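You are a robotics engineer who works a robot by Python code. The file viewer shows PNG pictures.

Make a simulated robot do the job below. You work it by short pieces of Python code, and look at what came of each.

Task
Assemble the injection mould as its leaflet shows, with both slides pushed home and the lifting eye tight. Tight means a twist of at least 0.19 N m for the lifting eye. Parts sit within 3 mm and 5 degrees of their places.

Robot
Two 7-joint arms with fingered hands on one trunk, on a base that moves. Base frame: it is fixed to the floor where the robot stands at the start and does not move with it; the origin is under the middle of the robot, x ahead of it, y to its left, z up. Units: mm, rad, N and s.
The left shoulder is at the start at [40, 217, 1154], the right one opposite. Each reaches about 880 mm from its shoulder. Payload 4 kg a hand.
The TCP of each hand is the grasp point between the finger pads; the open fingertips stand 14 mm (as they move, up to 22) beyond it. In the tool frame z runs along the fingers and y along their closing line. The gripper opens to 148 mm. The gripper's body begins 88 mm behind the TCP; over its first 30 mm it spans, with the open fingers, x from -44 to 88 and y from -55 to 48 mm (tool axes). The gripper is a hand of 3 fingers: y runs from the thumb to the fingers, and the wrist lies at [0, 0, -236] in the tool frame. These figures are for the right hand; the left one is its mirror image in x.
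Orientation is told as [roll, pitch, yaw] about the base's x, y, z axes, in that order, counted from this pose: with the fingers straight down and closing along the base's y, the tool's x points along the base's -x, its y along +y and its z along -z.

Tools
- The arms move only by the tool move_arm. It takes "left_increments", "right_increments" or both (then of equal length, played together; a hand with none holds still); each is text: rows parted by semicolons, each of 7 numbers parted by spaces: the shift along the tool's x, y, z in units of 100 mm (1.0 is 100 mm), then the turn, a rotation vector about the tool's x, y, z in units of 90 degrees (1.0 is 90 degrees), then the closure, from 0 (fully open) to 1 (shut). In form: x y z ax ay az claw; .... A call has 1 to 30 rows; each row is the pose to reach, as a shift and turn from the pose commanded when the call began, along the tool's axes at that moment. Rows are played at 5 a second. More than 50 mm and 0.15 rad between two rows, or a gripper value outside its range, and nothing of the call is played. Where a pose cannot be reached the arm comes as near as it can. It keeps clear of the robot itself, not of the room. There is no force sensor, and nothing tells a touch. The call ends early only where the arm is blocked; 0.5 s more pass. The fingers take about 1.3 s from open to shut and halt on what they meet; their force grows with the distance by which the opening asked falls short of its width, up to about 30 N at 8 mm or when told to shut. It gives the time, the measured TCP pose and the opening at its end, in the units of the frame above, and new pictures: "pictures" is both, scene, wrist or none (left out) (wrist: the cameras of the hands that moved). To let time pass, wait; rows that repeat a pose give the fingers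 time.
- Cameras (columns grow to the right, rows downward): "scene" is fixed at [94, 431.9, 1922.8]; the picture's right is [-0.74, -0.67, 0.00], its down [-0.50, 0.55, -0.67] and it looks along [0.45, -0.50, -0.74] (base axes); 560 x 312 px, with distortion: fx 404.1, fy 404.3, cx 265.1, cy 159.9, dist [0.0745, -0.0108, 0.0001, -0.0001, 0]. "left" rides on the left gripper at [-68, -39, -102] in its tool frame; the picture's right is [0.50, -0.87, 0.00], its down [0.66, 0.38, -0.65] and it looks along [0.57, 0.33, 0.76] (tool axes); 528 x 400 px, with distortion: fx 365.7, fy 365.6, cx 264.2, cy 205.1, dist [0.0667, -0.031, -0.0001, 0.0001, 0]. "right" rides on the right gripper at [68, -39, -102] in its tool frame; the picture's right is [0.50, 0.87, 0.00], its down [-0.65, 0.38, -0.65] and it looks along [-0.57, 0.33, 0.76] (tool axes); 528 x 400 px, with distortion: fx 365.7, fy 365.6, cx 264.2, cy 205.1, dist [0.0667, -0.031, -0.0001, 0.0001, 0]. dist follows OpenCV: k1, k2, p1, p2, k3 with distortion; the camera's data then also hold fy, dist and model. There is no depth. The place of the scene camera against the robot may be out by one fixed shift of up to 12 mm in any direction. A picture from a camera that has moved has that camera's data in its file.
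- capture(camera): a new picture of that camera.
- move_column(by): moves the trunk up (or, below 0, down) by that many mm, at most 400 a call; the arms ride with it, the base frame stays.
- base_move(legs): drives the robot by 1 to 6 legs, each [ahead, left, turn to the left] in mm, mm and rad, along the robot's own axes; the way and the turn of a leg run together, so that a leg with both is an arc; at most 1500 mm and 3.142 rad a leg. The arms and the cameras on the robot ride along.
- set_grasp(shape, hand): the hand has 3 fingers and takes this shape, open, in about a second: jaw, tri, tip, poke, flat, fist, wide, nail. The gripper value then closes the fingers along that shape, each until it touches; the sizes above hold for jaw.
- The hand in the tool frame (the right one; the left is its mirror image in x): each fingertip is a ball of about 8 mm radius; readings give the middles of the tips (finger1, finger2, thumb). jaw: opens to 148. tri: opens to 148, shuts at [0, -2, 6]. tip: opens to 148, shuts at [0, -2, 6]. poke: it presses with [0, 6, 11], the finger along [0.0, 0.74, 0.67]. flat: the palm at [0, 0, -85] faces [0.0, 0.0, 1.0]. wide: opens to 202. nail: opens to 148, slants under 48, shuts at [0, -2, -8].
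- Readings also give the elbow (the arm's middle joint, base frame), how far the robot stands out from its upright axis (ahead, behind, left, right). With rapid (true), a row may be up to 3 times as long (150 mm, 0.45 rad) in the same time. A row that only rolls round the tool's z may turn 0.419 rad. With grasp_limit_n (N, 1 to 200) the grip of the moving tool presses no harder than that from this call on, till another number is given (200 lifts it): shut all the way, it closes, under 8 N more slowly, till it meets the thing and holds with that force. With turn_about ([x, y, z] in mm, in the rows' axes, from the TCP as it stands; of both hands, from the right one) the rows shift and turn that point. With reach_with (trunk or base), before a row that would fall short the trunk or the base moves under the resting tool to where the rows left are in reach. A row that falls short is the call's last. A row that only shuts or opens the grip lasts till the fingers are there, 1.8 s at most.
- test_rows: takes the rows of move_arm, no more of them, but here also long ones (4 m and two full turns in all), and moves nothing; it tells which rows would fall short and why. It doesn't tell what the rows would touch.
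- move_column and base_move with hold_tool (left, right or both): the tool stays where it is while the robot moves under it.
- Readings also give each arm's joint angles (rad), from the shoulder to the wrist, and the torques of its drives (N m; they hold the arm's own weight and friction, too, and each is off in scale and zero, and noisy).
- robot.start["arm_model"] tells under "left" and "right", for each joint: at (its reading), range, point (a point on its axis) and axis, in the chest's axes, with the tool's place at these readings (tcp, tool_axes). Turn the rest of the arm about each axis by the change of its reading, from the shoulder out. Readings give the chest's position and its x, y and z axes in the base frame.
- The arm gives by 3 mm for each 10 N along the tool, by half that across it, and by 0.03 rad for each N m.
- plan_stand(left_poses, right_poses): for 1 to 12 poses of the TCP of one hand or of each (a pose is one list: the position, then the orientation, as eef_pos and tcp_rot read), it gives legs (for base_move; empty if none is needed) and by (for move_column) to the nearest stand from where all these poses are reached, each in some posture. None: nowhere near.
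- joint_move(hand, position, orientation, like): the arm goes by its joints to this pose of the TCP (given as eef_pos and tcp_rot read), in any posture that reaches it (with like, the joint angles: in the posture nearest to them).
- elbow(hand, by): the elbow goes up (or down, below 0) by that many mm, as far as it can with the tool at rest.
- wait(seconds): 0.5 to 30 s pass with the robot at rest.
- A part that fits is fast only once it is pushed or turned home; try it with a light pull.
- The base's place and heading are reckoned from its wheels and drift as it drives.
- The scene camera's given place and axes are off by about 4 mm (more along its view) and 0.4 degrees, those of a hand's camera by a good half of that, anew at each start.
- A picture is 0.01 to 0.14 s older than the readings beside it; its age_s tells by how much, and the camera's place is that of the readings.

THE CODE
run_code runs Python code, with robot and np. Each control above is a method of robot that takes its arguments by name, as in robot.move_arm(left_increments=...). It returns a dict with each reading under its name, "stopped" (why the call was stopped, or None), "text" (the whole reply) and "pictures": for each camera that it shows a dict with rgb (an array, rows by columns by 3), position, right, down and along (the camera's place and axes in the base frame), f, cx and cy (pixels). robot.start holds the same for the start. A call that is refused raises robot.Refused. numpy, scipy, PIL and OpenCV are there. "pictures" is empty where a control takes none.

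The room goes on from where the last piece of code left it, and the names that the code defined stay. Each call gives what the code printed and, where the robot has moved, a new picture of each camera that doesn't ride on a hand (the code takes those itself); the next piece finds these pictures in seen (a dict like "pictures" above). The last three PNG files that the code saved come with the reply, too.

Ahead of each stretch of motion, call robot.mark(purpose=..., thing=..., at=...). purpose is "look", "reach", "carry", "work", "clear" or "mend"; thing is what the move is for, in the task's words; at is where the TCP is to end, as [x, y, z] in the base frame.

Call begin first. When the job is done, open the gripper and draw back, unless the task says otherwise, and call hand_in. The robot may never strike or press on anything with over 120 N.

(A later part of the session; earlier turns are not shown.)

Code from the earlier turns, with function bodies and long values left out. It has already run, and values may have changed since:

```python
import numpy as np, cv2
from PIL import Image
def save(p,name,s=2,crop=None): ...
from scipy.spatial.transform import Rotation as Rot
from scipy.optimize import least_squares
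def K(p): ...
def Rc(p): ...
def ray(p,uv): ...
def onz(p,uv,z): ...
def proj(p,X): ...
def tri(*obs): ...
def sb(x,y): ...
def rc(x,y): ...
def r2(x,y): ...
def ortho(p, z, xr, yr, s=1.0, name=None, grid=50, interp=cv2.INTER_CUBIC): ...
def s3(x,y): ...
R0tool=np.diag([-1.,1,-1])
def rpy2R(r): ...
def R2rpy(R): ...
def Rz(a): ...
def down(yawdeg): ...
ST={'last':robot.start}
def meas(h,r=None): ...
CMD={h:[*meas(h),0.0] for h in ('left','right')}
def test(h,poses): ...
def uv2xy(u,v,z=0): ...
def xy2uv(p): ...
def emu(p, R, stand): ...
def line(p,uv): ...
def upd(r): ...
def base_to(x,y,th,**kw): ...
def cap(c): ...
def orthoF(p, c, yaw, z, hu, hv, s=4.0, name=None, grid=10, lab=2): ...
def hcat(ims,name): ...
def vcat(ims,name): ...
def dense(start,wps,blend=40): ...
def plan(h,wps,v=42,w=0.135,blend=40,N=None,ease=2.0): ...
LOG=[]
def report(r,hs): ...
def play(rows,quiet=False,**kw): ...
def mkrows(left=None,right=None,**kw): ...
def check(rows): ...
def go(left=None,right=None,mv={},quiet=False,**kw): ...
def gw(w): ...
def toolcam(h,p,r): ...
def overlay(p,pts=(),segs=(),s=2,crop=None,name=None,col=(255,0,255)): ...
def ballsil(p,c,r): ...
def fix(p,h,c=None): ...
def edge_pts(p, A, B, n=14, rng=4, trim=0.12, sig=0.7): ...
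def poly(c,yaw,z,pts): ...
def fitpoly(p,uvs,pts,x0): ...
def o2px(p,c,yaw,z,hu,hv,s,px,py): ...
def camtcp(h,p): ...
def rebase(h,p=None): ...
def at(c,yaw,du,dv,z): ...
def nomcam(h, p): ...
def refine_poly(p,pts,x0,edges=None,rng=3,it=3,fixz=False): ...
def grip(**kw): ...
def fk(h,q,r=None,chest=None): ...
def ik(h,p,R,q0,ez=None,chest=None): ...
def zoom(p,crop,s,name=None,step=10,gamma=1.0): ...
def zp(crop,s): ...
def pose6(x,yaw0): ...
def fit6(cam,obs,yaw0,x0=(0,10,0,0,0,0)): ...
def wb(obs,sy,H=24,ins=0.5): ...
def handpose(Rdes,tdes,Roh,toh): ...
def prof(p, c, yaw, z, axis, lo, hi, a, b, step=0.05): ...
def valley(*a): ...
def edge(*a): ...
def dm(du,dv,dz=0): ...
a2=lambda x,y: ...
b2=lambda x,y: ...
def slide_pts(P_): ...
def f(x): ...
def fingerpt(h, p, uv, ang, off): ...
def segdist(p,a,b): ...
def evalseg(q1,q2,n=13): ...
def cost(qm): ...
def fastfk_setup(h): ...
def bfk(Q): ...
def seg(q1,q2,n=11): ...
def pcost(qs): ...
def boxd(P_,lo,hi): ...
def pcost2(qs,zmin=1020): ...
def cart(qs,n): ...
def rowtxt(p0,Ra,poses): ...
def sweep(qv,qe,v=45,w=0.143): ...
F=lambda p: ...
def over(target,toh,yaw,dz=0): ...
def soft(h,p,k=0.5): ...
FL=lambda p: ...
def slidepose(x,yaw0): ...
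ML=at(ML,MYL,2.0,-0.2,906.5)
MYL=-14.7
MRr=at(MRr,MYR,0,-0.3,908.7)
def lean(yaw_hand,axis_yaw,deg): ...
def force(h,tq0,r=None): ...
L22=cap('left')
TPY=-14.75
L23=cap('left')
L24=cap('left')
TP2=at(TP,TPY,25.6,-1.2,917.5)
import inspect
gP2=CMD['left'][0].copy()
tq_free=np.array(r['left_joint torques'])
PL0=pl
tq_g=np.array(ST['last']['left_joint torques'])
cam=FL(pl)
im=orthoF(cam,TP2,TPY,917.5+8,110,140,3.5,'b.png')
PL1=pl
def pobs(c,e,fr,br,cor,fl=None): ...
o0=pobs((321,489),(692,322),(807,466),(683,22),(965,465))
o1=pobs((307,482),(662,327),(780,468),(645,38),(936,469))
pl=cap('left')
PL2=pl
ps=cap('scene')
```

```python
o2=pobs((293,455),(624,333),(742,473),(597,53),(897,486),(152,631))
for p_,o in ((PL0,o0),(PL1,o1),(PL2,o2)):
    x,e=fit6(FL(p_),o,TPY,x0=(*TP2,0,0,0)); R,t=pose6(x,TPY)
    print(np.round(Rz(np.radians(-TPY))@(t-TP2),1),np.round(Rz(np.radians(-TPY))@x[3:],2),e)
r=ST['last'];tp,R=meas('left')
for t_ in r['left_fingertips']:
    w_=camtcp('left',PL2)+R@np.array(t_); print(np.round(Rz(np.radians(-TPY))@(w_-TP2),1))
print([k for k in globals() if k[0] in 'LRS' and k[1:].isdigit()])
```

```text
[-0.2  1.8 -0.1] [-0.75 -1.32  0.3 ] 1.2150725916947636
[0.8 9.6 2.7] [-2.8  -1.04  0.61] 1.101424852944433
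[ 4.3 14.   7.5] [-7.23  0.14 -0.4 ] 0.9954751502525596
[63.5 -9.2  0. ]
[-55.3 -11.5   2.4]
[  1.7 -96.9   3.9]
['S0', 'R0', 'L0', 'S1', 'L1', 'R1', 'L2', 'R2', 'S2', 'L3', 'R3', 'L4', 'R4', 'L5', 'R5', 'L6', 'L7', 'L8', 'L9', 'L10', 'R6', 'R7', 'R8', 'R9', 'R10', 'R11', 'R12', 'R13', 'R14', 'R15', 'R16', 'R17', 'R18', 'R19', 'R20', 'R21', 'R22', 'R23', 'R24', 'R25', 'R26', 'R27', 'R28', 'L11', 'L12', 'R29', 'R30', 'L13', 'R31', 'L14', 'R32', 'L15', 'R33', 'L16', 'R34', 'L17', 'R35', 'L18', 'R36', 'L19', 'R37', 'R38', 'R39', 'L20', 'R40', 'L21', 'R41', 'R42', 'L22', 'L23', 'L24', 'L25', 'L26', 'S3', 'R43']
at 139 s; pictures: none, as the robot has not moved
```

```python
for h in ('left','right'):
    print(h,[j['range'] for j in robot.start['arm_model'][h]['joints']] if 'joints' in robot.start['arm_model'][h] else robot.start['arm_model'][h])
TP3=at(TP2,TPY,4.3,9.3,917.5)
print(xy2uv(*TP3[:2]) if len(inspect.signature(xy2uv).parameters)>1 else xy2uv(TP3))
def pose(p,yaw): return [float(p[0]),float(p[1]),float(p[2]),0.,0.,float(np.radians(yaw))]
Lp=[pose(at(TP3,TPY,0,78,904),TPY+60),pose(at(TP3,TPY,0,78,990),TPY+60),pose(at(ML,MYL,0,78,990),MYL+60),pose(at(ML,MYL,0,78,935),MYL+60)]
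Rp=[pose(at(TP3,TPY,0,-78,904),TPY+120),pose(at(TP3,TPY,0,-78,990),TPY+120),pose(at(ML,MYL,0,-78,990),MYL+120),pose(at(ML,MYL,0,-78,935),MYL+120)]
print(robot.plan_stand(left_poses=Lp,right_poses=Rp)['text'])
for l in LOG[::6]: print(l['time_s'],l['robot x, y, heading'],l['stands out'])
```

```text
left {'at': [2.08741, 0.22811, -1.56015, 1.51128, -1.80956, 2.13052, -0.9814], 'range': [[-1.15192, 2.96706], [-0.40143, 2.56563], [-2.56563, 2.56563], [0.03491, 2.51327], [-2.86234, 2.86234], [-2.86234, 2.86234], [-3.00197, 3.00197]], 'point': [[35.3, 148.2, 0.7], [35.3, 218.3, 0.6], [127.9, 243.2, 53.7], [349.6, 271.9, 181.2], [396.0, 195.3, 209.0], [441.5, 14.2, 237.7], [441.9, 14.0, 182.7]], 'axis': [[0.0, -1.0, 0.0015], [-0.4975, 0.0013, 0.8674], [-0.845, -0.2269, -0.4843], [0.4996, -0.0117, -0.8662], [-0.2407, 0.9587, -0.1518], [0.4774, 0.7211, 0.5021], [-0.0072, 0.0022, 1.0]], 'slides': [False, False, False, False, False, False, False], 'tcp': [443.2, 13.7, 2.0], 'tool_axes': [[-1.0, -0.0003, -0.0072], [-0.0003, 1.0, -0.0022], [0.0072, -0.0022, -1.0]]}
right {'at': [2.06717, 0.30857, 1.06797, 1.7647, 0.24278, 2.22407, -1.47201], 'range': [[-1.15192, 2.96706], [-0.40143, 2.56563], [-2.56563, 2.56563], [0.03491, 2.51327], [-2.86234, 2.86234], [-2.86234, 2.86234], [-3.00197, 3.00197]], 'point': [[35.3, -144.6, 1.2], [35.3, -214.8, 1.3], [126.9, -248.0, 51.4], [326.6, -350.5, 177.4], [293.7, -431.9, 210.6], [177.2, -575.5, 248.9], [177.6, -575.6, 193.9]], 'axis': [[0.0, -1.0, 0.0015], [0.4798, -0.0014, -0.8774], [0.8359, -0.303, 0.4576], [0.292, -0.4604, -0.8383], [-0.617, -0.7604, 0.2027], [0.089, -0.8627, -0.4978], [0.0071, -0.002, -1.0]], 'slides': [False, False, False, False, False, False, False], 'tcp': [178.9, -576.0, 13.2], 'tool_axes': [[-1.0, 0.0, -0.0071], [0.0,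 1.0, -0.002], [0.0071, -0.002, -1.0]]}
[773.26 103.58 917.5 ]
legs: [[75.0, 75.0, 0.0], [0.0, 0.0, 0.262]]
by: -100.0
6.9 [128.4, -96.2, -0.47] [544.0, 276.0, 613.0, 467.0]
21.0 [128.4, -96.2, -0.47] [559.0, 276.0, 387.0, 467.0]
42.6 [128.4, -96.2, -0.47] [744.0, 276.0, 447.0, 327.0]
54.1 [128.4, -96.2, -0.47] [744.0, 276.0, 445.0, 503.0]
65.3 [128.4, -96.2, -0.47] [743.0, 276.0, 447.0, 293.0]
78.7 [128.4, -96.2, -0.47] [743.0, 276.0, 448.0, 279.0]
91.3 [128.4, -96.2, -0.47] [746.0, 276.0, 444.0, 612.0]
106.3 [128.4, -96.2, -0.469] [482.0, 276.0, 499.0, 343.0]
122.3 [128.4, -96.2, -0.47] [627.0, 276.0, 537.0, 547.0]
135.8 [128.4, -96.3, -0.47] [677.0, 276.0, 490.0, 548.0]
at 139 s; pictures: scene
```

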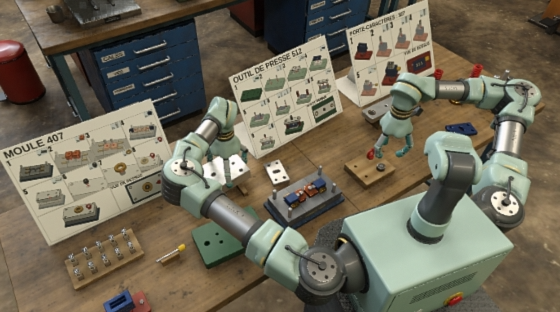

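```python
def chest_at(u,v,thdeg,dz=0):
    th=np.radians(thdeg); b=uv2xy(u,v); return Rz(th), b+Rz(th)@np.array([4.5,0.7,0])+[0,0,1150+dz]
print(xy2uv([128.4,-96.3,0]))
qL=np.array(ST['last']['left_joint angles']); qR=np.array(ST['last']['right_joint angles'])
for st in ((165,20,-14,0),(165,60,-14,0),(165,60,-8,0),(165,40,-4,0),(165,60,-14,-60),(180,60,-14,0),(165,90,-14,0)):
    ch=chest_at(*st); print(st)
    for h,P,q0 in (('left',Lp,qL),('right',Rp,qR)):
        q=q0.copy(); o=[]
        for p in P:
            q,e,el=ik(h,np.array(p[:3]),down(np.degrees(p[5])),q,chest=ch)
            o.append('e%.1f q4 %.2f q7 %.2f'%(e,q[3],q[6]))
        print('  ',h,' | '.join(o))
```

```text
[147.88 -62.38   0.  ]
(165, 20, -14, 0)
   left e0.0 q4 1.16 q7 -0.32 | e0.0 q4 1.13 q7 -0.42 | e0.0 q4 1.84 q7 0.51 | e0.0 q4 1.87 q7 0.56
   right e0.0 q4 0.88 q7 -0.20 | e0.0 q4 0.84 q7 -0.30 | e0.0 q4 2.18 q7 0.21 | e0.0 q4 2.21 q7 0.28
(165, 60, -14, 0)
   left e0.0 q4 1.12 q7 -0.28 | e0.0 q4 1.09 q7 -0.37 | e0.0 q4 1.73 q7 0.51 | e0.0 q4 1.76 q7 0.56
   right e0.0 q4 0.99 q7 -0.19 | e0.0 q4 0.96 q7 -0.29 | e0.0 q4 2.18 q7 0.10 | e0.0 q4 2.21 q7 0.17
(165, 60, -8, 0)
   left e0.0 q4 0.95 q7 -0.39 | e0.0 q4 0.90 q7 -0.49 | e0.0 q4 1.64 q7 0.43 | e0.0 q4 1.67 q7 0.48
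   right e0.0 q4 1.16 q7 -0.09 | e0.0 q4 1.13 q7 -0.18 | e0.0 q4 2.26 q7 0.14 | e0.0 q4 2.29 q7 0.21
(165, 40, -4, 0)
   left e0.0 q4 0.83 q7 -0.49 | e0.0 q4 0.78 q7 -0.60 | e0.0 q4 1.64 q7 0.38 | e0.0 q4 1.66 q7 0.43
   right e0.0 q4 1.22 q7 -0.02 | e0.0 q4 1.19 q7 -0.11 | e0.0 q4 2.32 q7 0.22 | e0.0 q4 2.35 q7 0.30
(165, 60, -14, -60)
   left e0.0 q4 1.11 q7 -0.34 | e0.0 q4 1.01 q7 -0.48 | e0.0 q4 1.67 q7 0.44 | e0.0 q4 1.73 q7 0.51
   right e0.0 q4 0.98 q7 -0.25 | e0.0 q4 0.86 q7 -0.40 | e0.0 q4 2.12 q7 0.01 | e0.0 q4 2.18 q7 0.10
(180, 60, -14, 0)
   left e0.0 q4 1.22 q7 -0.22 | e0.0 q4 1.19 q7 -0.31 | e0.0 q4 1.78 q7 0.56 | e0.0 q4 1.81 q7 0.61
   right e0.0 q4 1.10 q7 -0.12 | e0.0 q4 1.07 q7 -0.21 | e0.0 q4 2.24 q7 0.15 | e0.0 q4 2.27 q7 0.21
(165, 90, -14, 0)
   left e0.0 q4 1.08 q7 -0.26 | e0.0 q4 1.05 q7 -0.35 | e0.0 q4 1.64 q7 0.50 | e0.0 q4 1.67 q7 0.55
   right e0.0 q4 1.06 q7 -0.20 | e0.0 q4 1.02 q7 -0.29 | e0.0 q4 2.17 q7 0.01 | e0.0 q4 2.20 q7 0.08
at 139 s; pictures: none, as the robot has not moved
```

```python
ps=cap('scene')
def rel(p): return np.round(Rz(np.radians(-TPY))@(np.array(p)-TP2),0)
def leaf(BLp,BRp,TLp,TRp):
    # rectangle standing on the table
    def model(x):
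        a=np.array([x[0],x[1],860.]); d=np.array([np.cos(x[2]),np.sin(x[2]),0]); n=np.array([-d[1],d[0],0]); up=np.sin(x[5])*n+np.cos(x[5])*np.array([0,0,1.])
        return np.array([a,a+x[3]*d,a+x[4]*up,a+x[3]*d+x[4]*up])
    obs=[BLp,BRp,TLp,TRp]; k=[i for i in range(4) if obs[i] is not None]
    a0=onz(ps,BLp,860)
    s=least_squares(lambda x:(proj(ps,model(x))[k]-np.array([obs[i] for i in k])).ravel(),[a0[0],a0[1],-1.8,300,220,0.4])
    return model(s.x),s.x,np.abs(s.fun).max()
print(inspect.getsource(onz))
m,x,e=leaf(s3(772,476),s3(1028,335),s3(686,232),s3(975,103)); print([rel(p) for p in m],x,e)
m,x,e=leaf(s3(150,738),None,s3(-20,455),s3(452,296)); print([rel(p) for p in m],x,e)
print(rel(onz(ps,s3(863,697),870)), rel(at(ML,MYL,-62,112,870)))
for st in ((160,10,-12,0),(160,-20,-10,0),(150,-60,-6,0)):
    ch=chest_at(*st); print(st)
    for h,P,q0 in (('left',Lp,qL),('right',Rp,qR)):
        q=q0.copy(); o=[]
        for p in P:
            q,e,el=ik(h,np.array(p[:3]),down(np.degrees(p[5])),q,chest=ch)
            o.append('e%.1f q4 %.2f q7 %.2f'%(e,q[3],q[6]))
        print('  ',h,' | '.join(o))
im=hcat([Image.fromarray(np.asarray(p['rgb']).astype(np.uint8)) for p in (L22,L23,L24)]) if 'hcat' in globals() else None
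im.save('a.png')
```

```text
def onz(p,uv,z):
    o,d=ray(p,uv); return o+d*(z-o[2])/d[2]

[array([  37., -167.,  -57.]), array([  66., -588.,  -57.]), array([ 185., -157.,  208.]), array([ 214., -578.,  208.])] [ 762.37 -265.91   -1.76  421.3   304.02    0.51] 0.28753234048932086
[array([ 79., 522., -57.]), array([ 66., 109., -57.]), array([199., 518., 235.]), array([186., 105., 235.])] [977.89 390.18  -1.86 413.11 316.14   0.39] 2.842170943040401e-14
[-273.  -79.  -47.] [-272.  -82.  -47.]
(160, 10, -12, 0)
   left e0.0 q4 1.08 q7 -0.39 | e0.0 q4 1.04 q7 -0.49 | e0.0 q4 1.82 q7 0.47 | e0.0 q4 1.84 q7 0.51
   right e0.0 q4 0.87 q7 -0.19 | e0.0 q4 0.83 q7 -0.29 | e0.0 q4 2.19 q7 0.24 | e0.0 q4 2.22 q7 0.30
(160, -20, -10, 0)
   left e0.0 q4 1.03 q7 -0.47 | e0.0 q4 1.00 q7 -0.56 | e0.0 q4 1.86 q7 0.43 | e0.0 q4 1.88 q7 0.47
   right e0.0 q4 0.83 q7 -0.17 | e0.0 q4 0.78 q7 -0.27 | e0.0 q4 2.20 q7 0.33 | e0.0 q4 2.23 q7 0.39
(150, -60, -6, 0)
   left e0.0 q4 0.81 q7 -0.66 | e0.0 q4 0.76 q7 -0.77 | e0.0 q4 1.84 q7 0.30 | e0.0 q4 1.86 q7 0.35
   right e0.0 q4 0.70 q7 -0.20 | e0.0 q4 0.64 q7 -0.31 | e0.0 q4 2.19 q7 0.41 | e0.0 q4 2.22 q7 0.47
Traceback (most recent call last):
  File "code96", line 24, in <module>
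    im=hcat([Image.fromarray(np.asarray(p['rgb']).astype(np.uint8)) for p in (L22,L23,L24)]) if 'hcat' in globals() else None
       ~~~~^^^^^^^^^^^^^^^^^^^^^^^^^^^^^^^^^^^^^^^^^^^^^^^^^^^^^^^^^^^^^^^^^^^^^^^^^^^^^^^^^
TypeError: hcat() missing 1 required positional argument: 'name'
at 139 s; pictures: none, as the robot has not moved
```

```python
piv=at(TP2,TPY,0,72,875.5); uax=Rz(np.radians(TPY))@np.array([1.,0,0])
p0,Rr0,_=CMD['left']
def tilt(a):
    Q=Rot.from_rotvec(uax*np.radians(a)).as_matrix(); return piv+Q@(p0-piv),Q@Rr0
print(rel(p0),rel(tilt(7.0)[0]))
robot.mark(purpose='mend',thing='top plate',at=[float(x) for x in tilt(7.0)[0]])
r=play({'left':[(*tilt(a),1.0) for a in (0.8,2.2,3.8,5.2,6.3,7.0,7.3)]})
pl=cap('left'); save(pl,'a.png',2); PL3=pl
print(camtcp('left',pl),force('left',tq_free))
```

```text
[ -0. -39.   9.] [ -0. -44.  -4.]
left pos [ 758.5 -136.1  914.4] rpy [  6.59  -0.11 -15.07] err [1.04 1.53 1.92] [-0.72  0.07 -0.32] w 120.7
   tips [[-62.6, 30.3, 9.4], [56.8, 26.7, 7.8], [0.3, -57.9, 8.0]] q [1.751, 0.574, -1.888, 1.386, -2.004, 1.78, -1.136] tq [22.66, -0.48, 9.22, -1.52, -0.45, 0.55, 0.25]
t 140.5 stopped None
[ 758.52 -136.14  914.75] [ 0.91  2.93 11.08]
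at 141 s; pictures: scene, a.png
```

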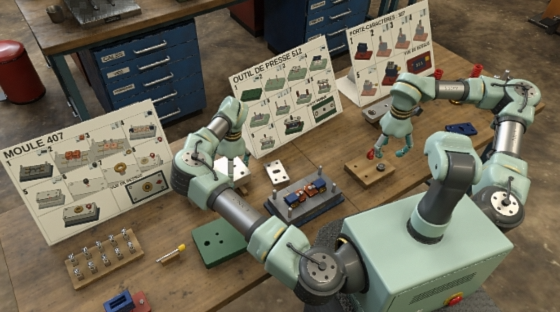

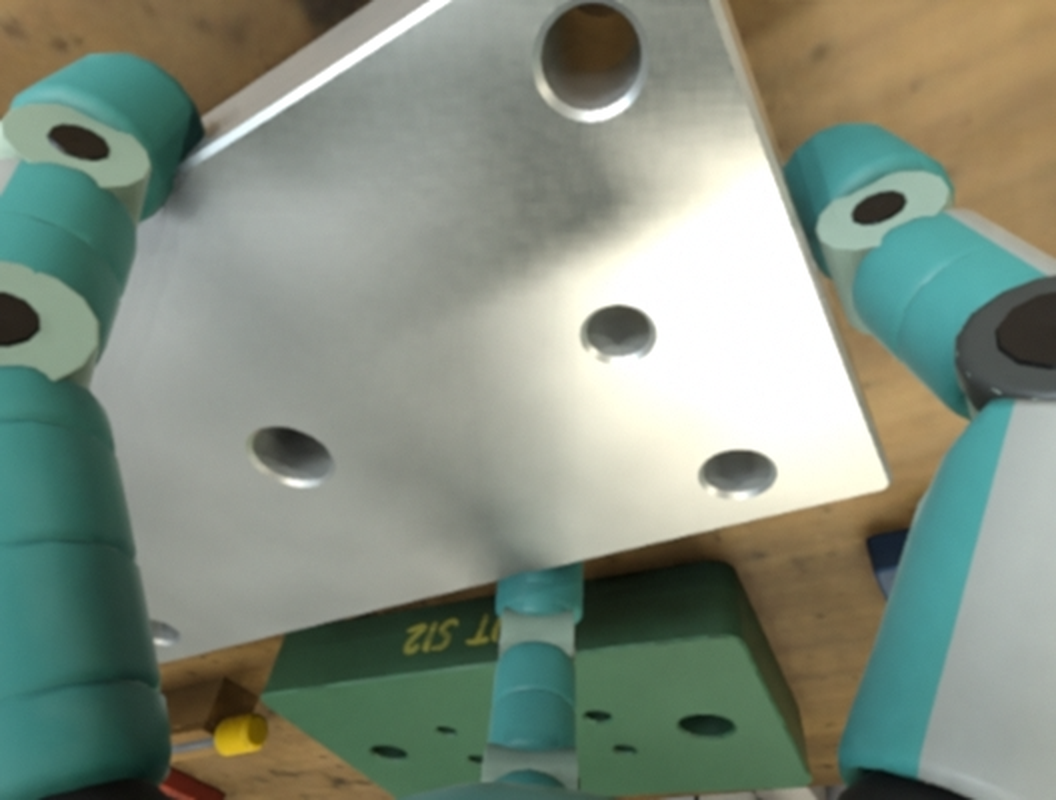

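```python
o3=pobs((290,457),(618,334),(737,474),(590,60),(890,487),(149,632))
x,e=fit6(FL(PL3),o3,TPY,x0=(*TP2,0,0,0)); R,t=pose6(x,TPY)
print(np.round(Rz(np.radians(-TPY))@(t-TP2),1),np.round(Rz(np.radians(-TPY))@x[3:],2),e)
```

```text
[ 3.4 10.2  0.2] [ 0.01  0.01 -0.45] 1.3918590053937692
at 141 s; pictures: none, as the robot has not moved
```

```python
TP3=at(TP2,TPY,3.4,10.0,917.5); TY3=TPY-0.45
pL=at(TP3,TY3,0,76,950)
robot.mark(purpose='mend',thing='top plate',at=[float(x) for x in pL])
p0,Rr0,_=CMD['left']
r=play({'left':[(p0+[0,0,-0.7],Rr0,0.27)]},quiet=True)
print(r['left_fingertips'])
p0=CMD['left'][0]
r=go(left=[(at(TP3,TY3,0,-52,952),down(TY3),0.27),(pL,down(TY3+60),0.27)],blend=14)
pl=cap('left'); save(pl,'a.png',2); L27=pl
im=orthoF(FL(pl),TP3,TY3,917.5,110,140,3.5,'b.png')
```

```text
[[-72.4, 40.9, 5.9], [70.1, 40.3, 5.9], [0.2, -80.9, 5.3]]
left pos [795.1 -10.1 950. ] rpy [-0.34  0.17 44.81] err [0.51 2.22 0.  ] [-0.37 -0.12  0.01] w 147.4
   tips [[-71.9, 41.5, 6.6], [70.1, 40.3, 5.9], [0.2, -80.9, 5.3]] q [1.778, 0.894, -1.794, 1.401, -2.018, 1.845, -0.412] tq [16.53, -1.75, 6.51, -0.58, -0.2, 0.06, 0.17]
t 144.8 stopped None
at 145 s; pictures: scene, a.png, b.png
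```

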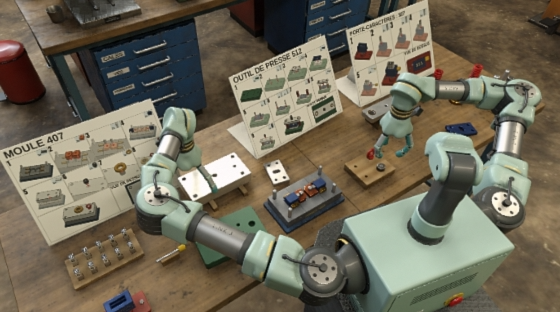

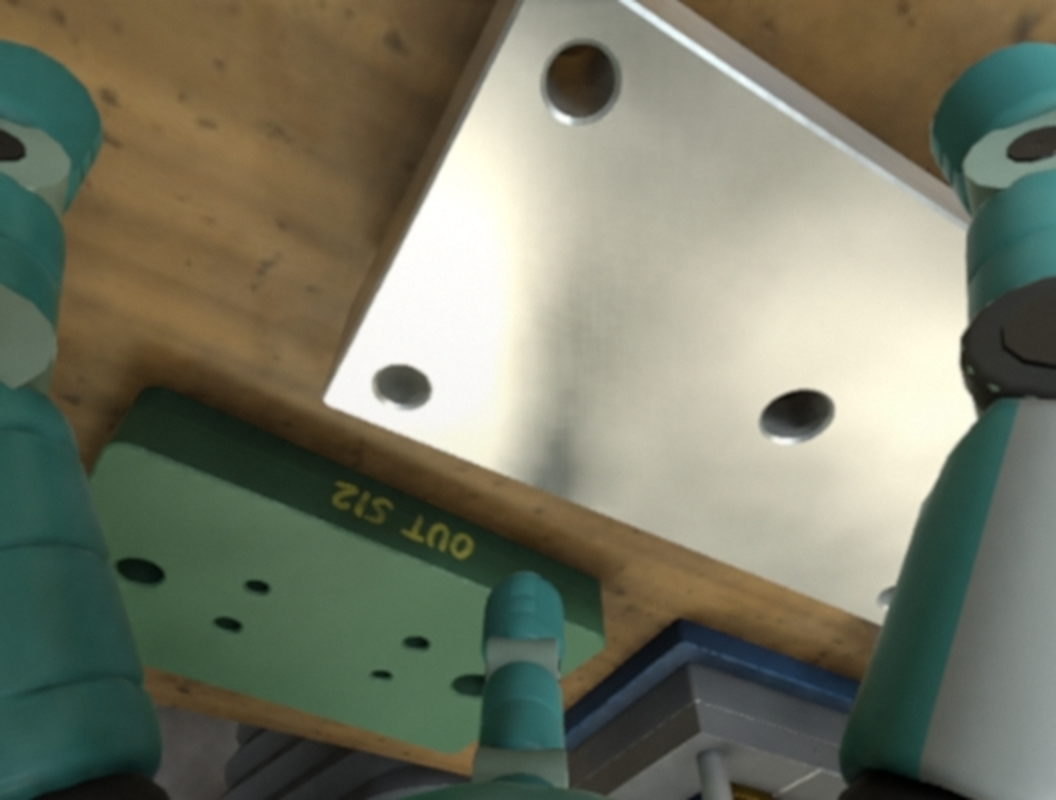

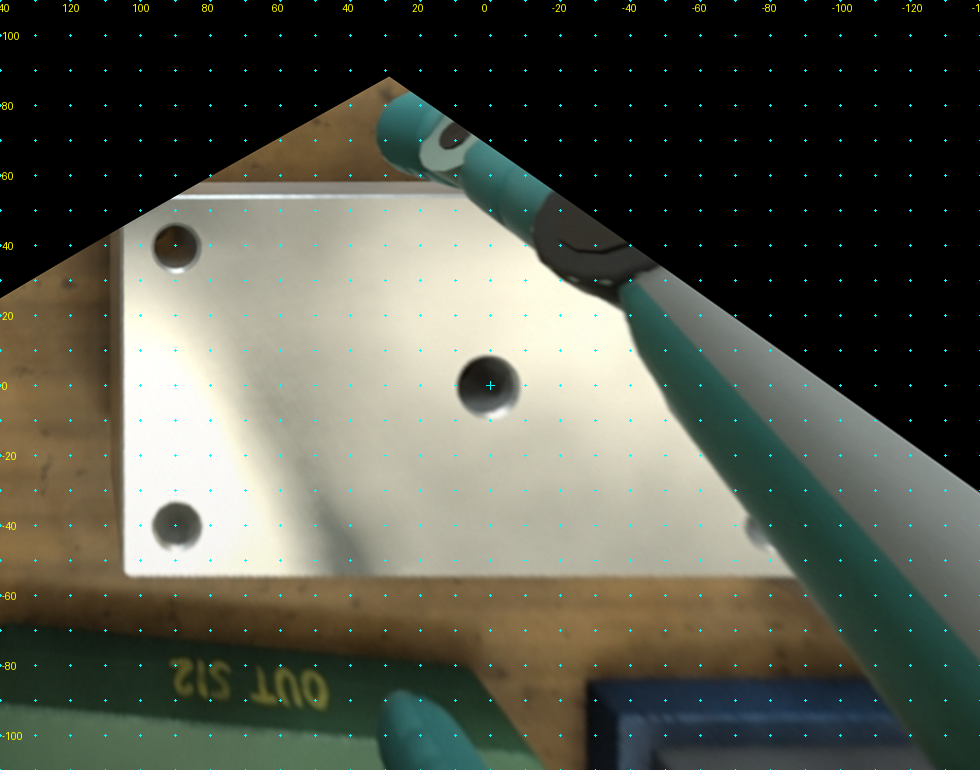

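```python
b=uv2xy(160,10)
robot.mark(purpose='reach',thing='top plate',at=[float(x) for x in at(TP3,TY3,0,-76,950)])
r=base_to(b[0],b[1],np.radians(-12),hold_tool='left')
print(r['text'])
pl=cap('left'); L28=pl; pr=cap('right'); R44=pr
im=orthoF(FL(pl),TP3,TY3,917.5,110,140,3.5,'b.png'); save(pr,'a.png',2)
```

```text
time_s: 147.8
left_eef_pos: [795.3, -10.8, 949.7]
left_tcp_rot: [-0.004, 0.004, 0.785]
left_grip_width: 147.4
left_shape: wide
left_fingertips: [[-71.9, 41.5, 6.6], [70.1, 40.3, 5.9], [0.2, -80.9, 5.3]]
left_joint angles: [1.721, 0.368, -1.745, 1.14, -1.97, 1.829, -0.398]
left_joint torques: [20.53, 0.4, 6.79, -1.08, -0.24, 0.02, 0.15]
left_elbow: [609.3, 204.7, 1198.5]
right_eef_pos: [521.3, -345.9, 986.0]
right_tcp_rot: [0.001, 0.002, 1.06]
right_grip_width: 49.0
right_shape: tip
right_fingertips: [[28.7, 16.5, 5.8], [-29.0, 16.4, 5.5], [-0.6, -32.9, 5.7]]
right_joint angles: [1.798, 0.892, -1.611, 2.093, -2.035, 1.981, 0.848]
right_joint torques: [17.37, -2.88, 7.75, -1.41, -0.17, 0.05, 0.1]
right_elbow: [339.5, -558.2, 1207.0]
trunk travel left (down, up): [-321.0, 185.0]
robot x, y, heading: [159.8, -28.5, -0.213]
stands out: [716.0, 276.0, 394.0, 548.0]
chest position: [166.0, -30.3, 1149.6]
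chest axes: [[0.9777, -0.2101, -0.0049], [0.2101, 0.9777, 0.0009], [0.0046, -0.0019, 1.0]]
at 148 s; pictures: scene, b.png, a.png
```

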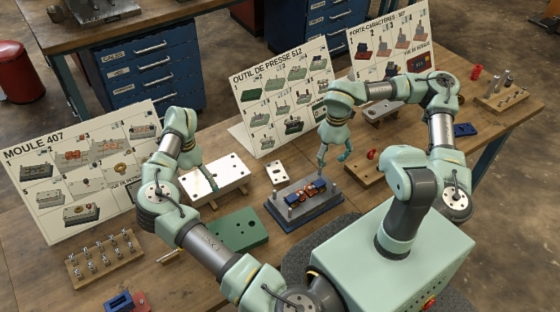

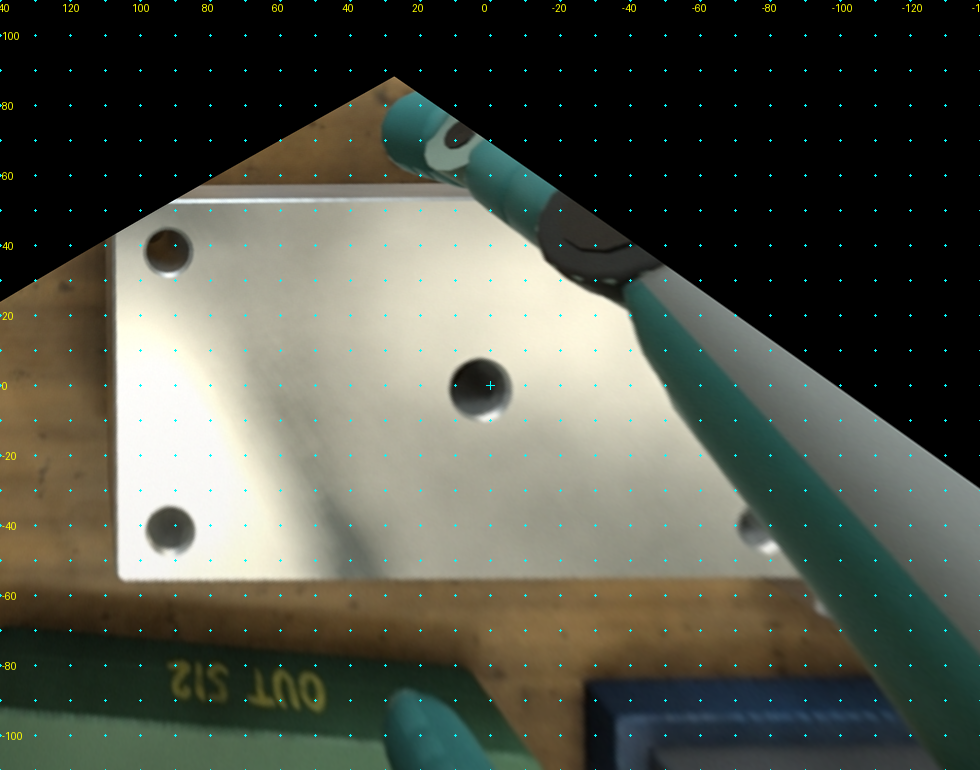

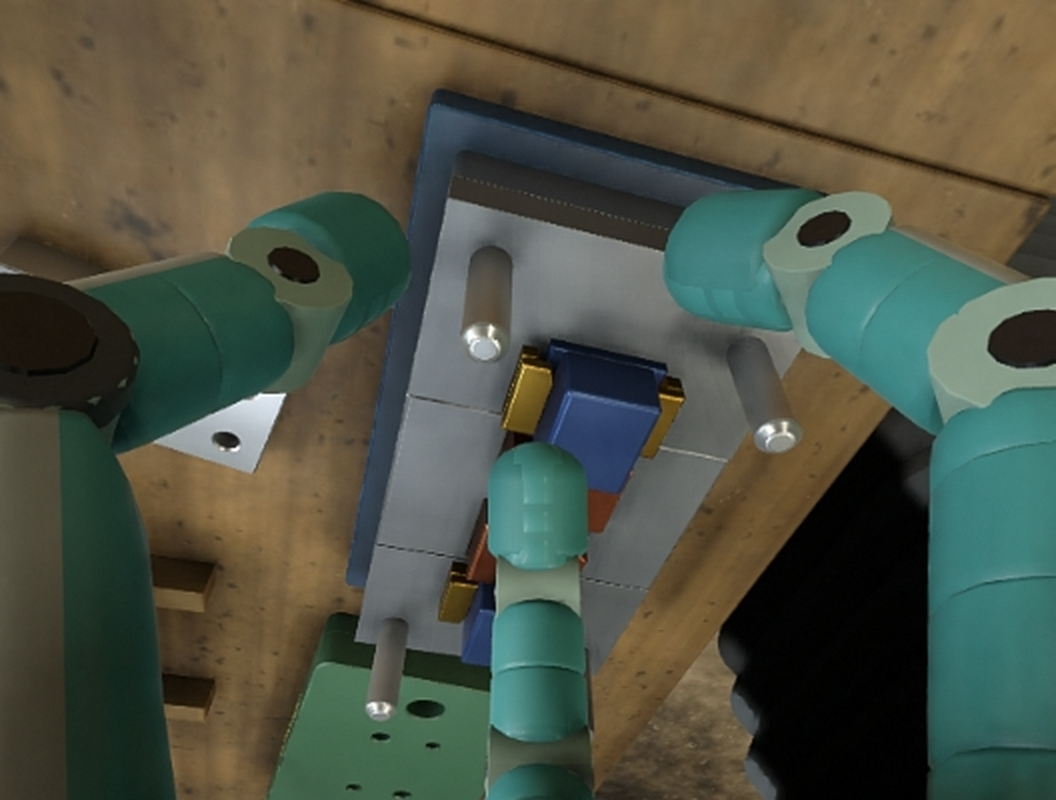

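```python
PH=39
om=[((39.7,-89,PH),r2(484,348)),((-39.7,-79.5,PH),r2(781,440)),((39.7,89,PH),r2(380,713)),((54.5,-104.5,0),r2(447,197)),((54.5,104.5,0),r2(356,640)),((-54.5,104.5,0),r2(596,672))]
x,e=fit6(F(R44),om,-14.5,x0=(*MRr[:2],908.7,0,0,0)); print('mould',x,e,MRr)
TP4=at(TP3,TY3,-1,2.4,917.5); TY4=TY3-0.4
pR=at(TP4,TY4,0,-76,954)
robot.mark(purpose='reach',thing='top plate',at=[float(x) for x in pR])
r=go(right=[(pR,down(TY4+120),0.0)])
if r:
    pr=cap('right'); R45=pr; save(pr,'a.png',2)
    im=orthoF(F(pr),TP4,TY4,919.7,110,140,3.5,'b.png')
```

```text
mould [ 517.6  -225.14  907.62   -0.33   -0.22    0.33] 0.8108067879206828 [ 517.71 -225.75  908.7 ]
right pos [ 754.8 -155.3  953.9] rpy [  0.     0.17 104.62] err [ 0.91  0.98 -0.1 ] [-0.17 -0.04  0.22] w 147.5
   tips [[71.0, 41.2, 5.9], [-70.9, 40.9, 5.8], [-0.4, -81.9, 6.5]] q [1.721, 0.028, -1.745, 0.934, -1.936, 1.843, -0.162] tq [25.73, -1.67, 5.76, -1.99, -0.11, 0.1, 0.05]
t 150.4 stopped None
at 150 s; pictures: scene, a.png, b.png
```

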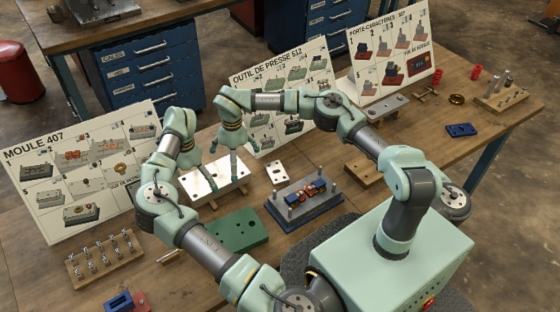

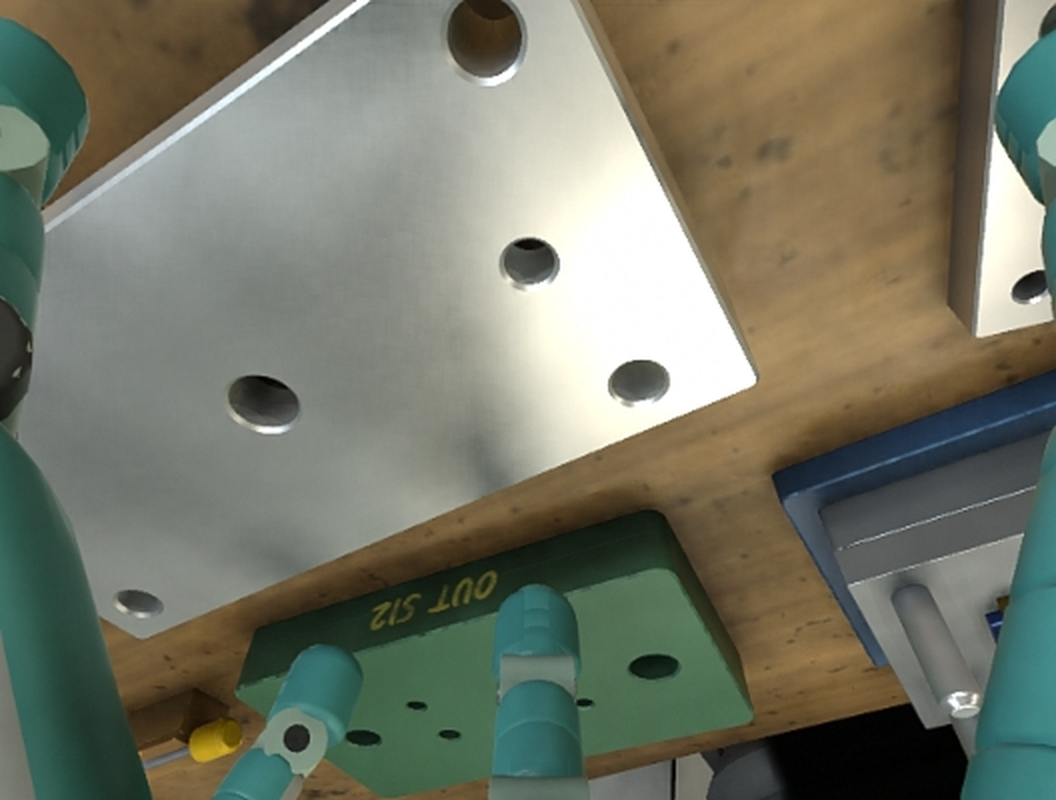

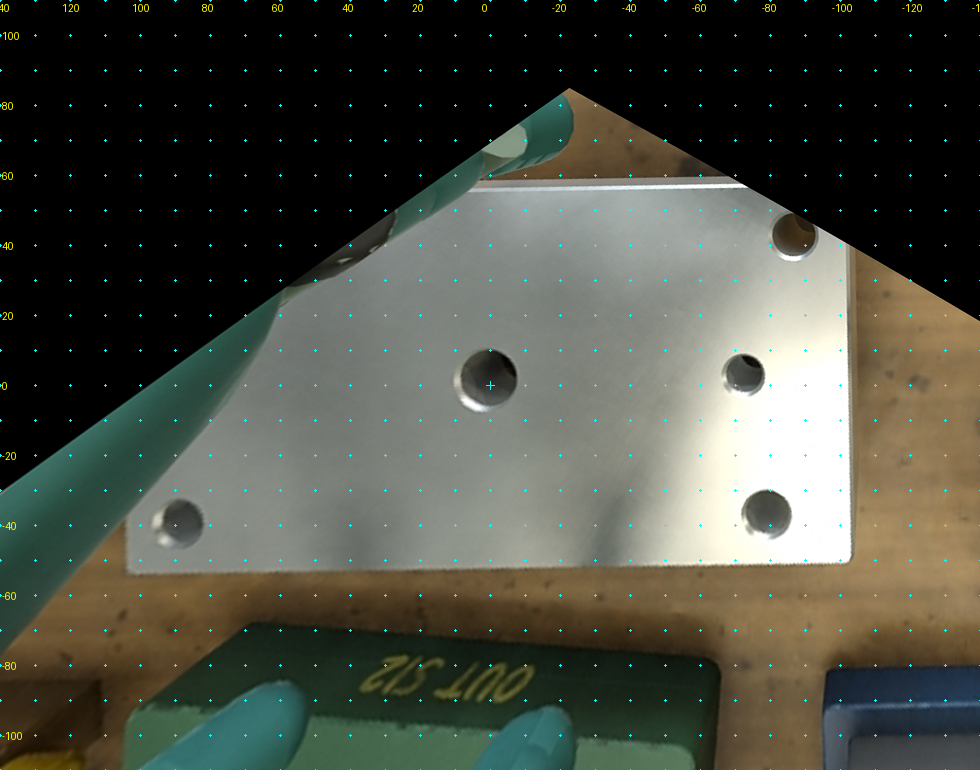

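```python
HP={'C':(0,0,0),'E':(0,-74,0),'FR':(-40,-79.7,0),'BR':(40,-89.2,0),'FL':(-40,89.2,0),'BL':(40,89.2,0),'cFR':(-53.8,-103.6,0),'cFL':(-53.8,103.6,0)}
def holefit(pic,cam,R,t,name,rad):
    # centre of a hole's outer rim by radial gradients in the plane of the plate
    g=cv2.GaussianBlur(np.asarray(pic['rgb']).astype(np.float32).mean(2),(0,0),0.6)
    c=np.array(HP[name],float); an=np.radians(np.arange(0,360,10)); rr=np.arange(rad-2.2,rad+2.6,0.1)
    for it in range(3):
        P=c+np.stack([np.outer(np.cos(an),rr),np.outer(np.sin(an),rr),np.zeros((len(an),len(rr)))],-1)
        uv=proj(cam,P.reshape(-1,3)@R.T+t).reshape(len(an),len(rr),2).astype(np.float32)
        ok=(uv[...,0].min(1)>1)&(uv[...,0].max(1)<526)&(uv[...,1].min(1)>1)&(uv[...,1].max(1)<398)
        v=cv2.remap(g,uv[...,0],uv[...,1],cv2.INTER_CUBIC); d=np.abs(np.gradient(v,axis=1)); pts=[];w=[]
        for i in np.where(ok)[0]:
            m=d[i].max(); k=[j for j in range(1,len(rr)-1) if d[i,j]>=d[i,j-1] and d[i,j]>=d[i,j+1] and d[i,j]>0.3*m]
            if k and m>0.8: pts.append(c[:2]+rr[k[-1]]*np.array([np.cos(an[i]),np.sin(an[i])]))
        pts=np.array(pts); s=least_squares(lambda x:np.linalg.norm(pts-x[:2],axis=1)-x[2],[c[0],c[1],rad],loss='cauchy',f_scale=0.2); c[:2]=s.x[:2]
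    return proj(cam,(c@R.T+t)[None])[0],s.x[2],np.median(np.abs(s.fun)),len(pts)
RAD={'C':8.9,'E':6.1,'FR':7,'BR':7,'FL':7,'BL':7}
def platefit(h,pic,px,auto=(),x0=None,yaw0=-15,show=True):
    cam=fix(pic,h); o={k:r2(*v) for k,v in px.items()}
    x0=x0 if x0 is not None else (*(camtcp(h,pic)+[0,0,0]),0,0,0)
    x,e=fit6(cam,[(HP[k],v) for k,v in o.items()],yaw0,x0=x0); R,t=pose6(x,yaw0)
    for k in auto:
        uv,rad,res,n=holefit(pic,cam,R,t,k,RAD[k])
        if show: print('  ',k,np.round((uv-np.array(o[k]))*2,1) if k in o else '',round(rad,2),round(res,2),n)
        o[k]=tuple(uv)
    x,e=fit6(cam,[(HP[k],v) for k,v in o.items()],yaw0,x0=x); R,t=pose6(x,yaw0)
    tp=camtcp(h,pic); Rh=meas(h)[1]
    if show: print(h,'plate',np.round(t,1),'tilt u,v / yaw',np.round((Rz(np.radians(-yaw0))@x[3:])+[0,0,yaw0],2),'res',round(e,2),'TCP in plate',np.round(R.T@(tp-t),1),'hand rot in plate',np.round(np.degrees(Rot.from_matrix(R.T@Rh@R0tool.T).as_euler('zxy')),2))
    return R,t
pl=cap('left'); L29=pl; save(pl,'a.png',2)
RR,tR=platefit('right',R45,{'C':(263,404),'E':(529,263),'FR':(639,383),'BR':(485,36),'FL':(138,603),'cFR':(758,383),'cFL':(146,639)},auto=('C','E','FR','FL','BR'),x0=(*TP4,0,0,0))
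```

```text
C [-0.2  1.2] 9.13 0.25 36
   E [-0.1  1.5] 6.24 0.06 36
   FR [-0.7  0.9] 7.17 0.06 36
   FL [-0.2  0.4] 7.45 0.23 36
   BR [2.1 5.4] 6.75 0.15 25
right plate [775.4 -81.7 919. ] tilt u,v / yaw [ -0.1   -0.27 -14.57] res 1.28 TCP in plate [ -0.4 -75.7  35. ] hand rot in plate [119.2   -0.04   0.19]
at 150 s; pictures: a.png
```

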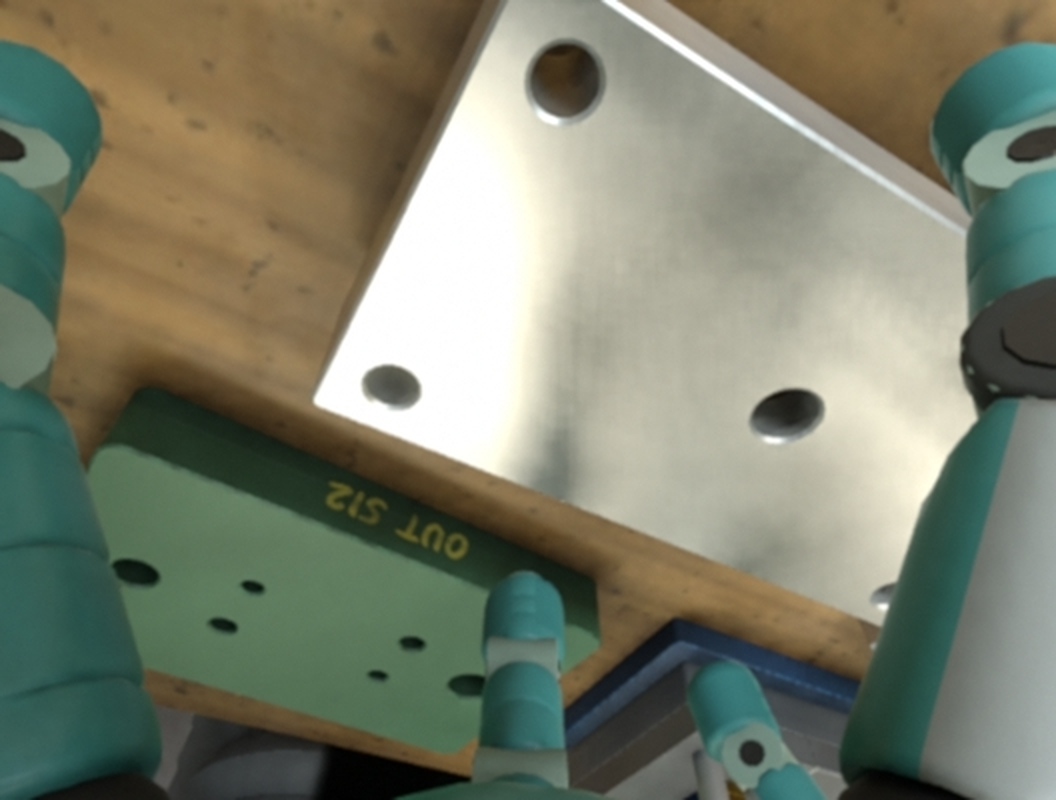

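```python
RR,tR=platefit('right',R45,{'C':(263,404),'E':(529,263),'FR':(639,383),'BR':(485,38),'FL':(138,603),'cFR':(758,383),'cFL':(146,639)},auto=('E','FR'),x0=(*TP4,0,0,0))
RL,tL=platefit('left',L29,{'C':(787,415),'FL':(391,387),'BL':(566,81),'FR':(890,597),'cFL':(314,402)},auto=('C','FL','BL'),x0=(*TP4,0,0,0))
print(CMD['left'][0],camtcp('left',L29),CMD['right'][0],camtcp('right',R45))
```

```text
E [-0.2  1.7] 6.24 0.06 36
   FR [-0.6  0.8] 7.19 0.11 36
right plate [775.6 -81.8 918.9] tilt u,v / yaw [ -0.28   0.21 -14.45] res 1.17 TCP in plate [ -1.1 -75.8  34.9] hand rot in plate [119.08   0.13  -0.3 ]
   C [-0.2  1.3] 9.46 0.16 36
   FL [0.6 1. ] 7.42 0.18 36
   BL [-1.1  2.3] 7.33 0.07 36
left plate [773.6 -83.3 917.8] tilt u,v / yaw [ -0.28   0.26 -15.07] res 0.74 TCP in plate [ 1.7 76.6 33.4] hand rot in plate [60.05 -0.19 -0.39]
[795.3 -10.8 949.7] [795.38  -9.67 950.78] [ 753.89 -156.28  954.  ] [ 755.83 -154.73  954.2 ]
at 150 s; pictures: none, as the robot has not moved
```

```python
def dP(du,dv,dz=0,y=-14.8): return Rz(np.radians(y))@np.array([du,dv,dz],float)
gL=CMD['left'][0]+dP(-1.5,-2.0,-45.2); gR=CMD['right'][0]+dP(0.9,1.3,-47.0)
YL=TY4+60.4; YR=TY4+120.7
robot.mark(purpose='reach',thing='top plate',at=[float(x) for x in gR])
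r=go(left=[(gL,down(YL),0.29)],right=[(gR,down(YR),0.0)])
tq0={h:np.array(r[h+'_joint torques']) for h in ('left','right')}
r=play({'left':[(gL,down(YL),1.0)]*6,'right':[(gR,down(YR),1.0)]*6},grasp_limit_n=200)
pl=cap('left'); pr=cap('right'); L30,R46=pl,pr; save(pl,'a.png',2); save(pr,'b.png',2)
for h in tq0: print(h,Rz(np.radians(14.8))@force(h,tq0[h]))
```

```text
left pos [794.2 -10.3 905.3] rpy [-0.29 -0.06 44.81] err [0.86 2.05 0.8 ] [-0.16 -0.24  0.01] w 141.7
   tips [[-69.4, 38.8, 7.1], [70.3, 40.2, 6.1], [0.3, -80.1, 5.9]] q [1.646, 0.372, -1.745, 1.162, -1.997, 1.754, -0.339] tq [19.21, -0.16, 6.31, -1.53, -0.36, -0.07, 0.11]
right pos [ 757.5 -154.   906.6] rpy [  0.23   0.11 105.02] err [ 2.41  1.25 -0.4 ] [-0.17  0.19 -0.08] w 147.7
   tips [[71.0, 41.2, 5.9], [-70.9, 40.9, 5.8], [-0.4, -81.9, 6.5]] q [1.641, 0.023, -1.756, 0.923, -1.955, 1.768, -0.134] tq [25.81, -1.24, 6.16, -1.72, -0.17, -0.02, 0.07]
t 151.6 stopped None
left pos [794.4 -10.3 905.1] rpy [-0.29 -0.17 44.81] err [1.06 2.05 0.6 ] [-0.08 -0.32  0.  ] w 107.6
   tips [[-35.9, 20.5, 6.6], [63.3, 36.3, 6.5], [0.0, -73.1, 6.0]] q [1.646, 0.372, -1.747, 1.162, -1.997, 1.754, -0.339] tq [19.54, -0.29, 6.75, -0.98, -0.17, -0.05, 0.12]
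right pos [ 757.7 -154.1  906.5] rpy [  0.23   0.   105.02] err [ 2.61  1.15 -0.5 ] [-0.06  0.22 -0.08] w 118.8
   tips [[46.5, 25.8, 6.5], [-64.3, 37.1, 6.2], [0.0, -72.7, 5.7]] q [1.641, 0.023, -1.756, 0.923, -1.955, 1.768, -0.134] tq [26.29, -1.45, 6.08, -1.45, -0.17, 0.04, 0.1]
t 154.3 stopped None
left [-0.31 -0.83  0.75]
right [-0.23 -0.19  0.58]
at 155 s; pictures: scene, a.png, b.png
```

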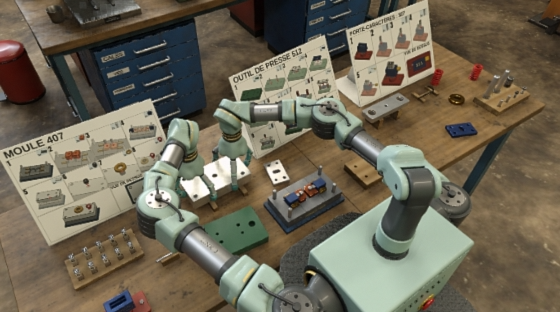

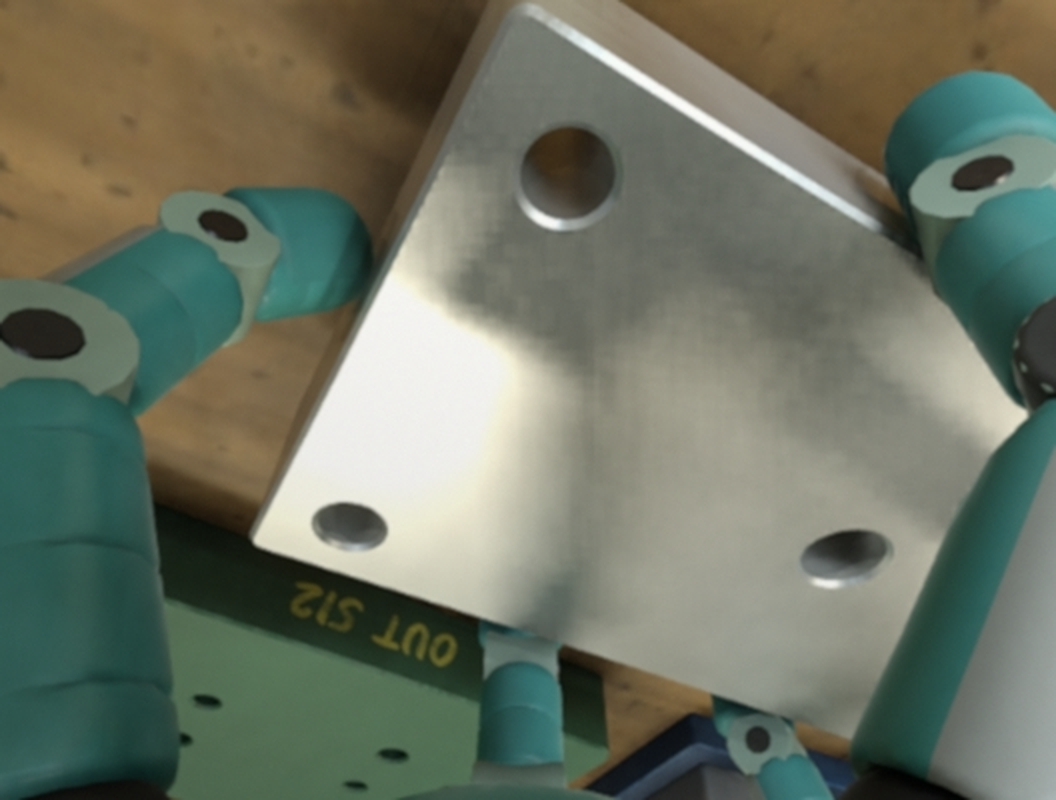

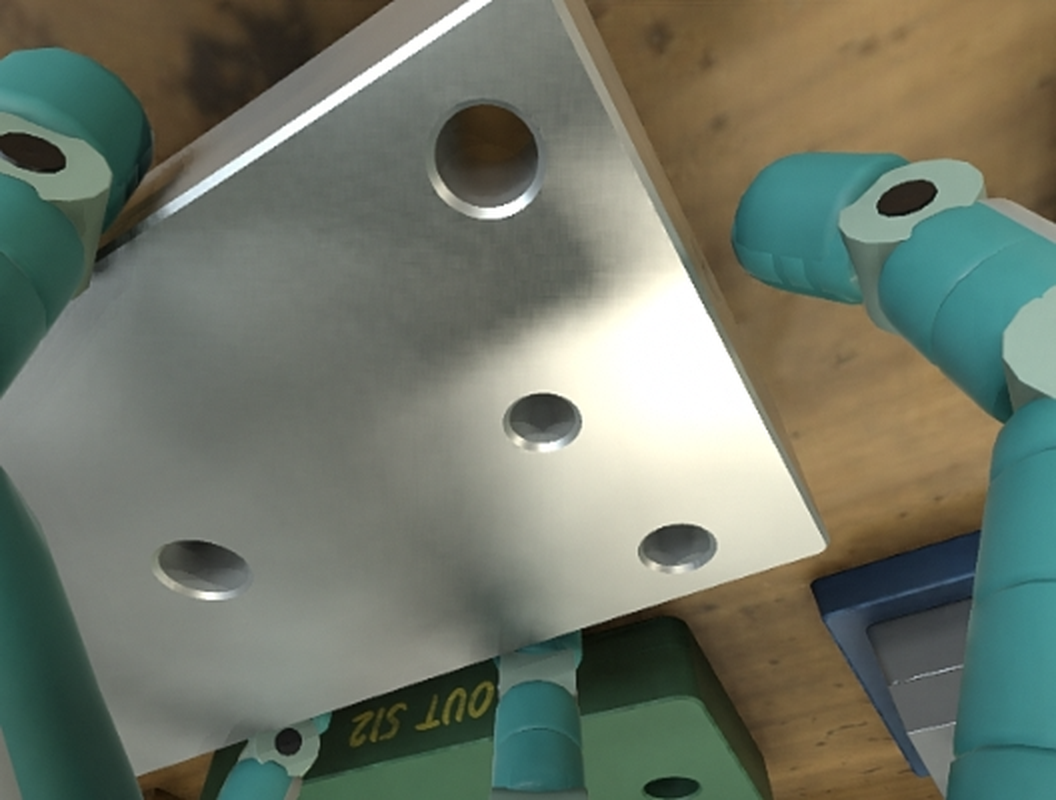

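```python
r=upd(robot.wait(seconds=2.0)); report(r,('left','right'))
pl=cap('left'); pr=cap('right'); L30,R46=pl,pr; save(pl,'a.png',2); save(pr,'b.png',2)
for h in tq0: print(h,Rz(np.radians(14.8))@force(h,tq0[h]))
```

```text
left pos [794.7  -9.5 904.6] rpy [ 0.11  0.   45.03] err [1.36 2.85 0.1 ] [0.08 0.08 0.23] w 95.1
   tips [[-28.7, 20.3, 4.9], [59.5, 38.0, 6.0], [-0.1, -66.2, 5.3]] q [1.648, 0.37, -1.749, 1.161, -1.995, 1.759, -0.342] tq [19.32, -0.9, 6.99, 0.36, 0.31, 0.44, -0.01]
right pos [ 756.5 -154.8  908.1] rpy [  0.34  -0.11 104.79] err [1.41 0.45 1.1 ] [ 0.02  0.36 -0.31] w 96.9
   tips [[29.2, 19.0, 5.7], [-60.6, 38.3, 6.9], [0.5, -65.3, 5.6]] q [1.641, 0.023, -1.756, 0.923, -1.955, 1.77, -0.134] tq [26.72, -2.78, 6.98, -0.58, 0.25, 0.26, 0.0]
t 157.6 stopped None
left [-2.85 -1.57  1.46]
right [-1.8   1.03  2.13]
at 158 s; pictures: scene, a.png, b.png
```

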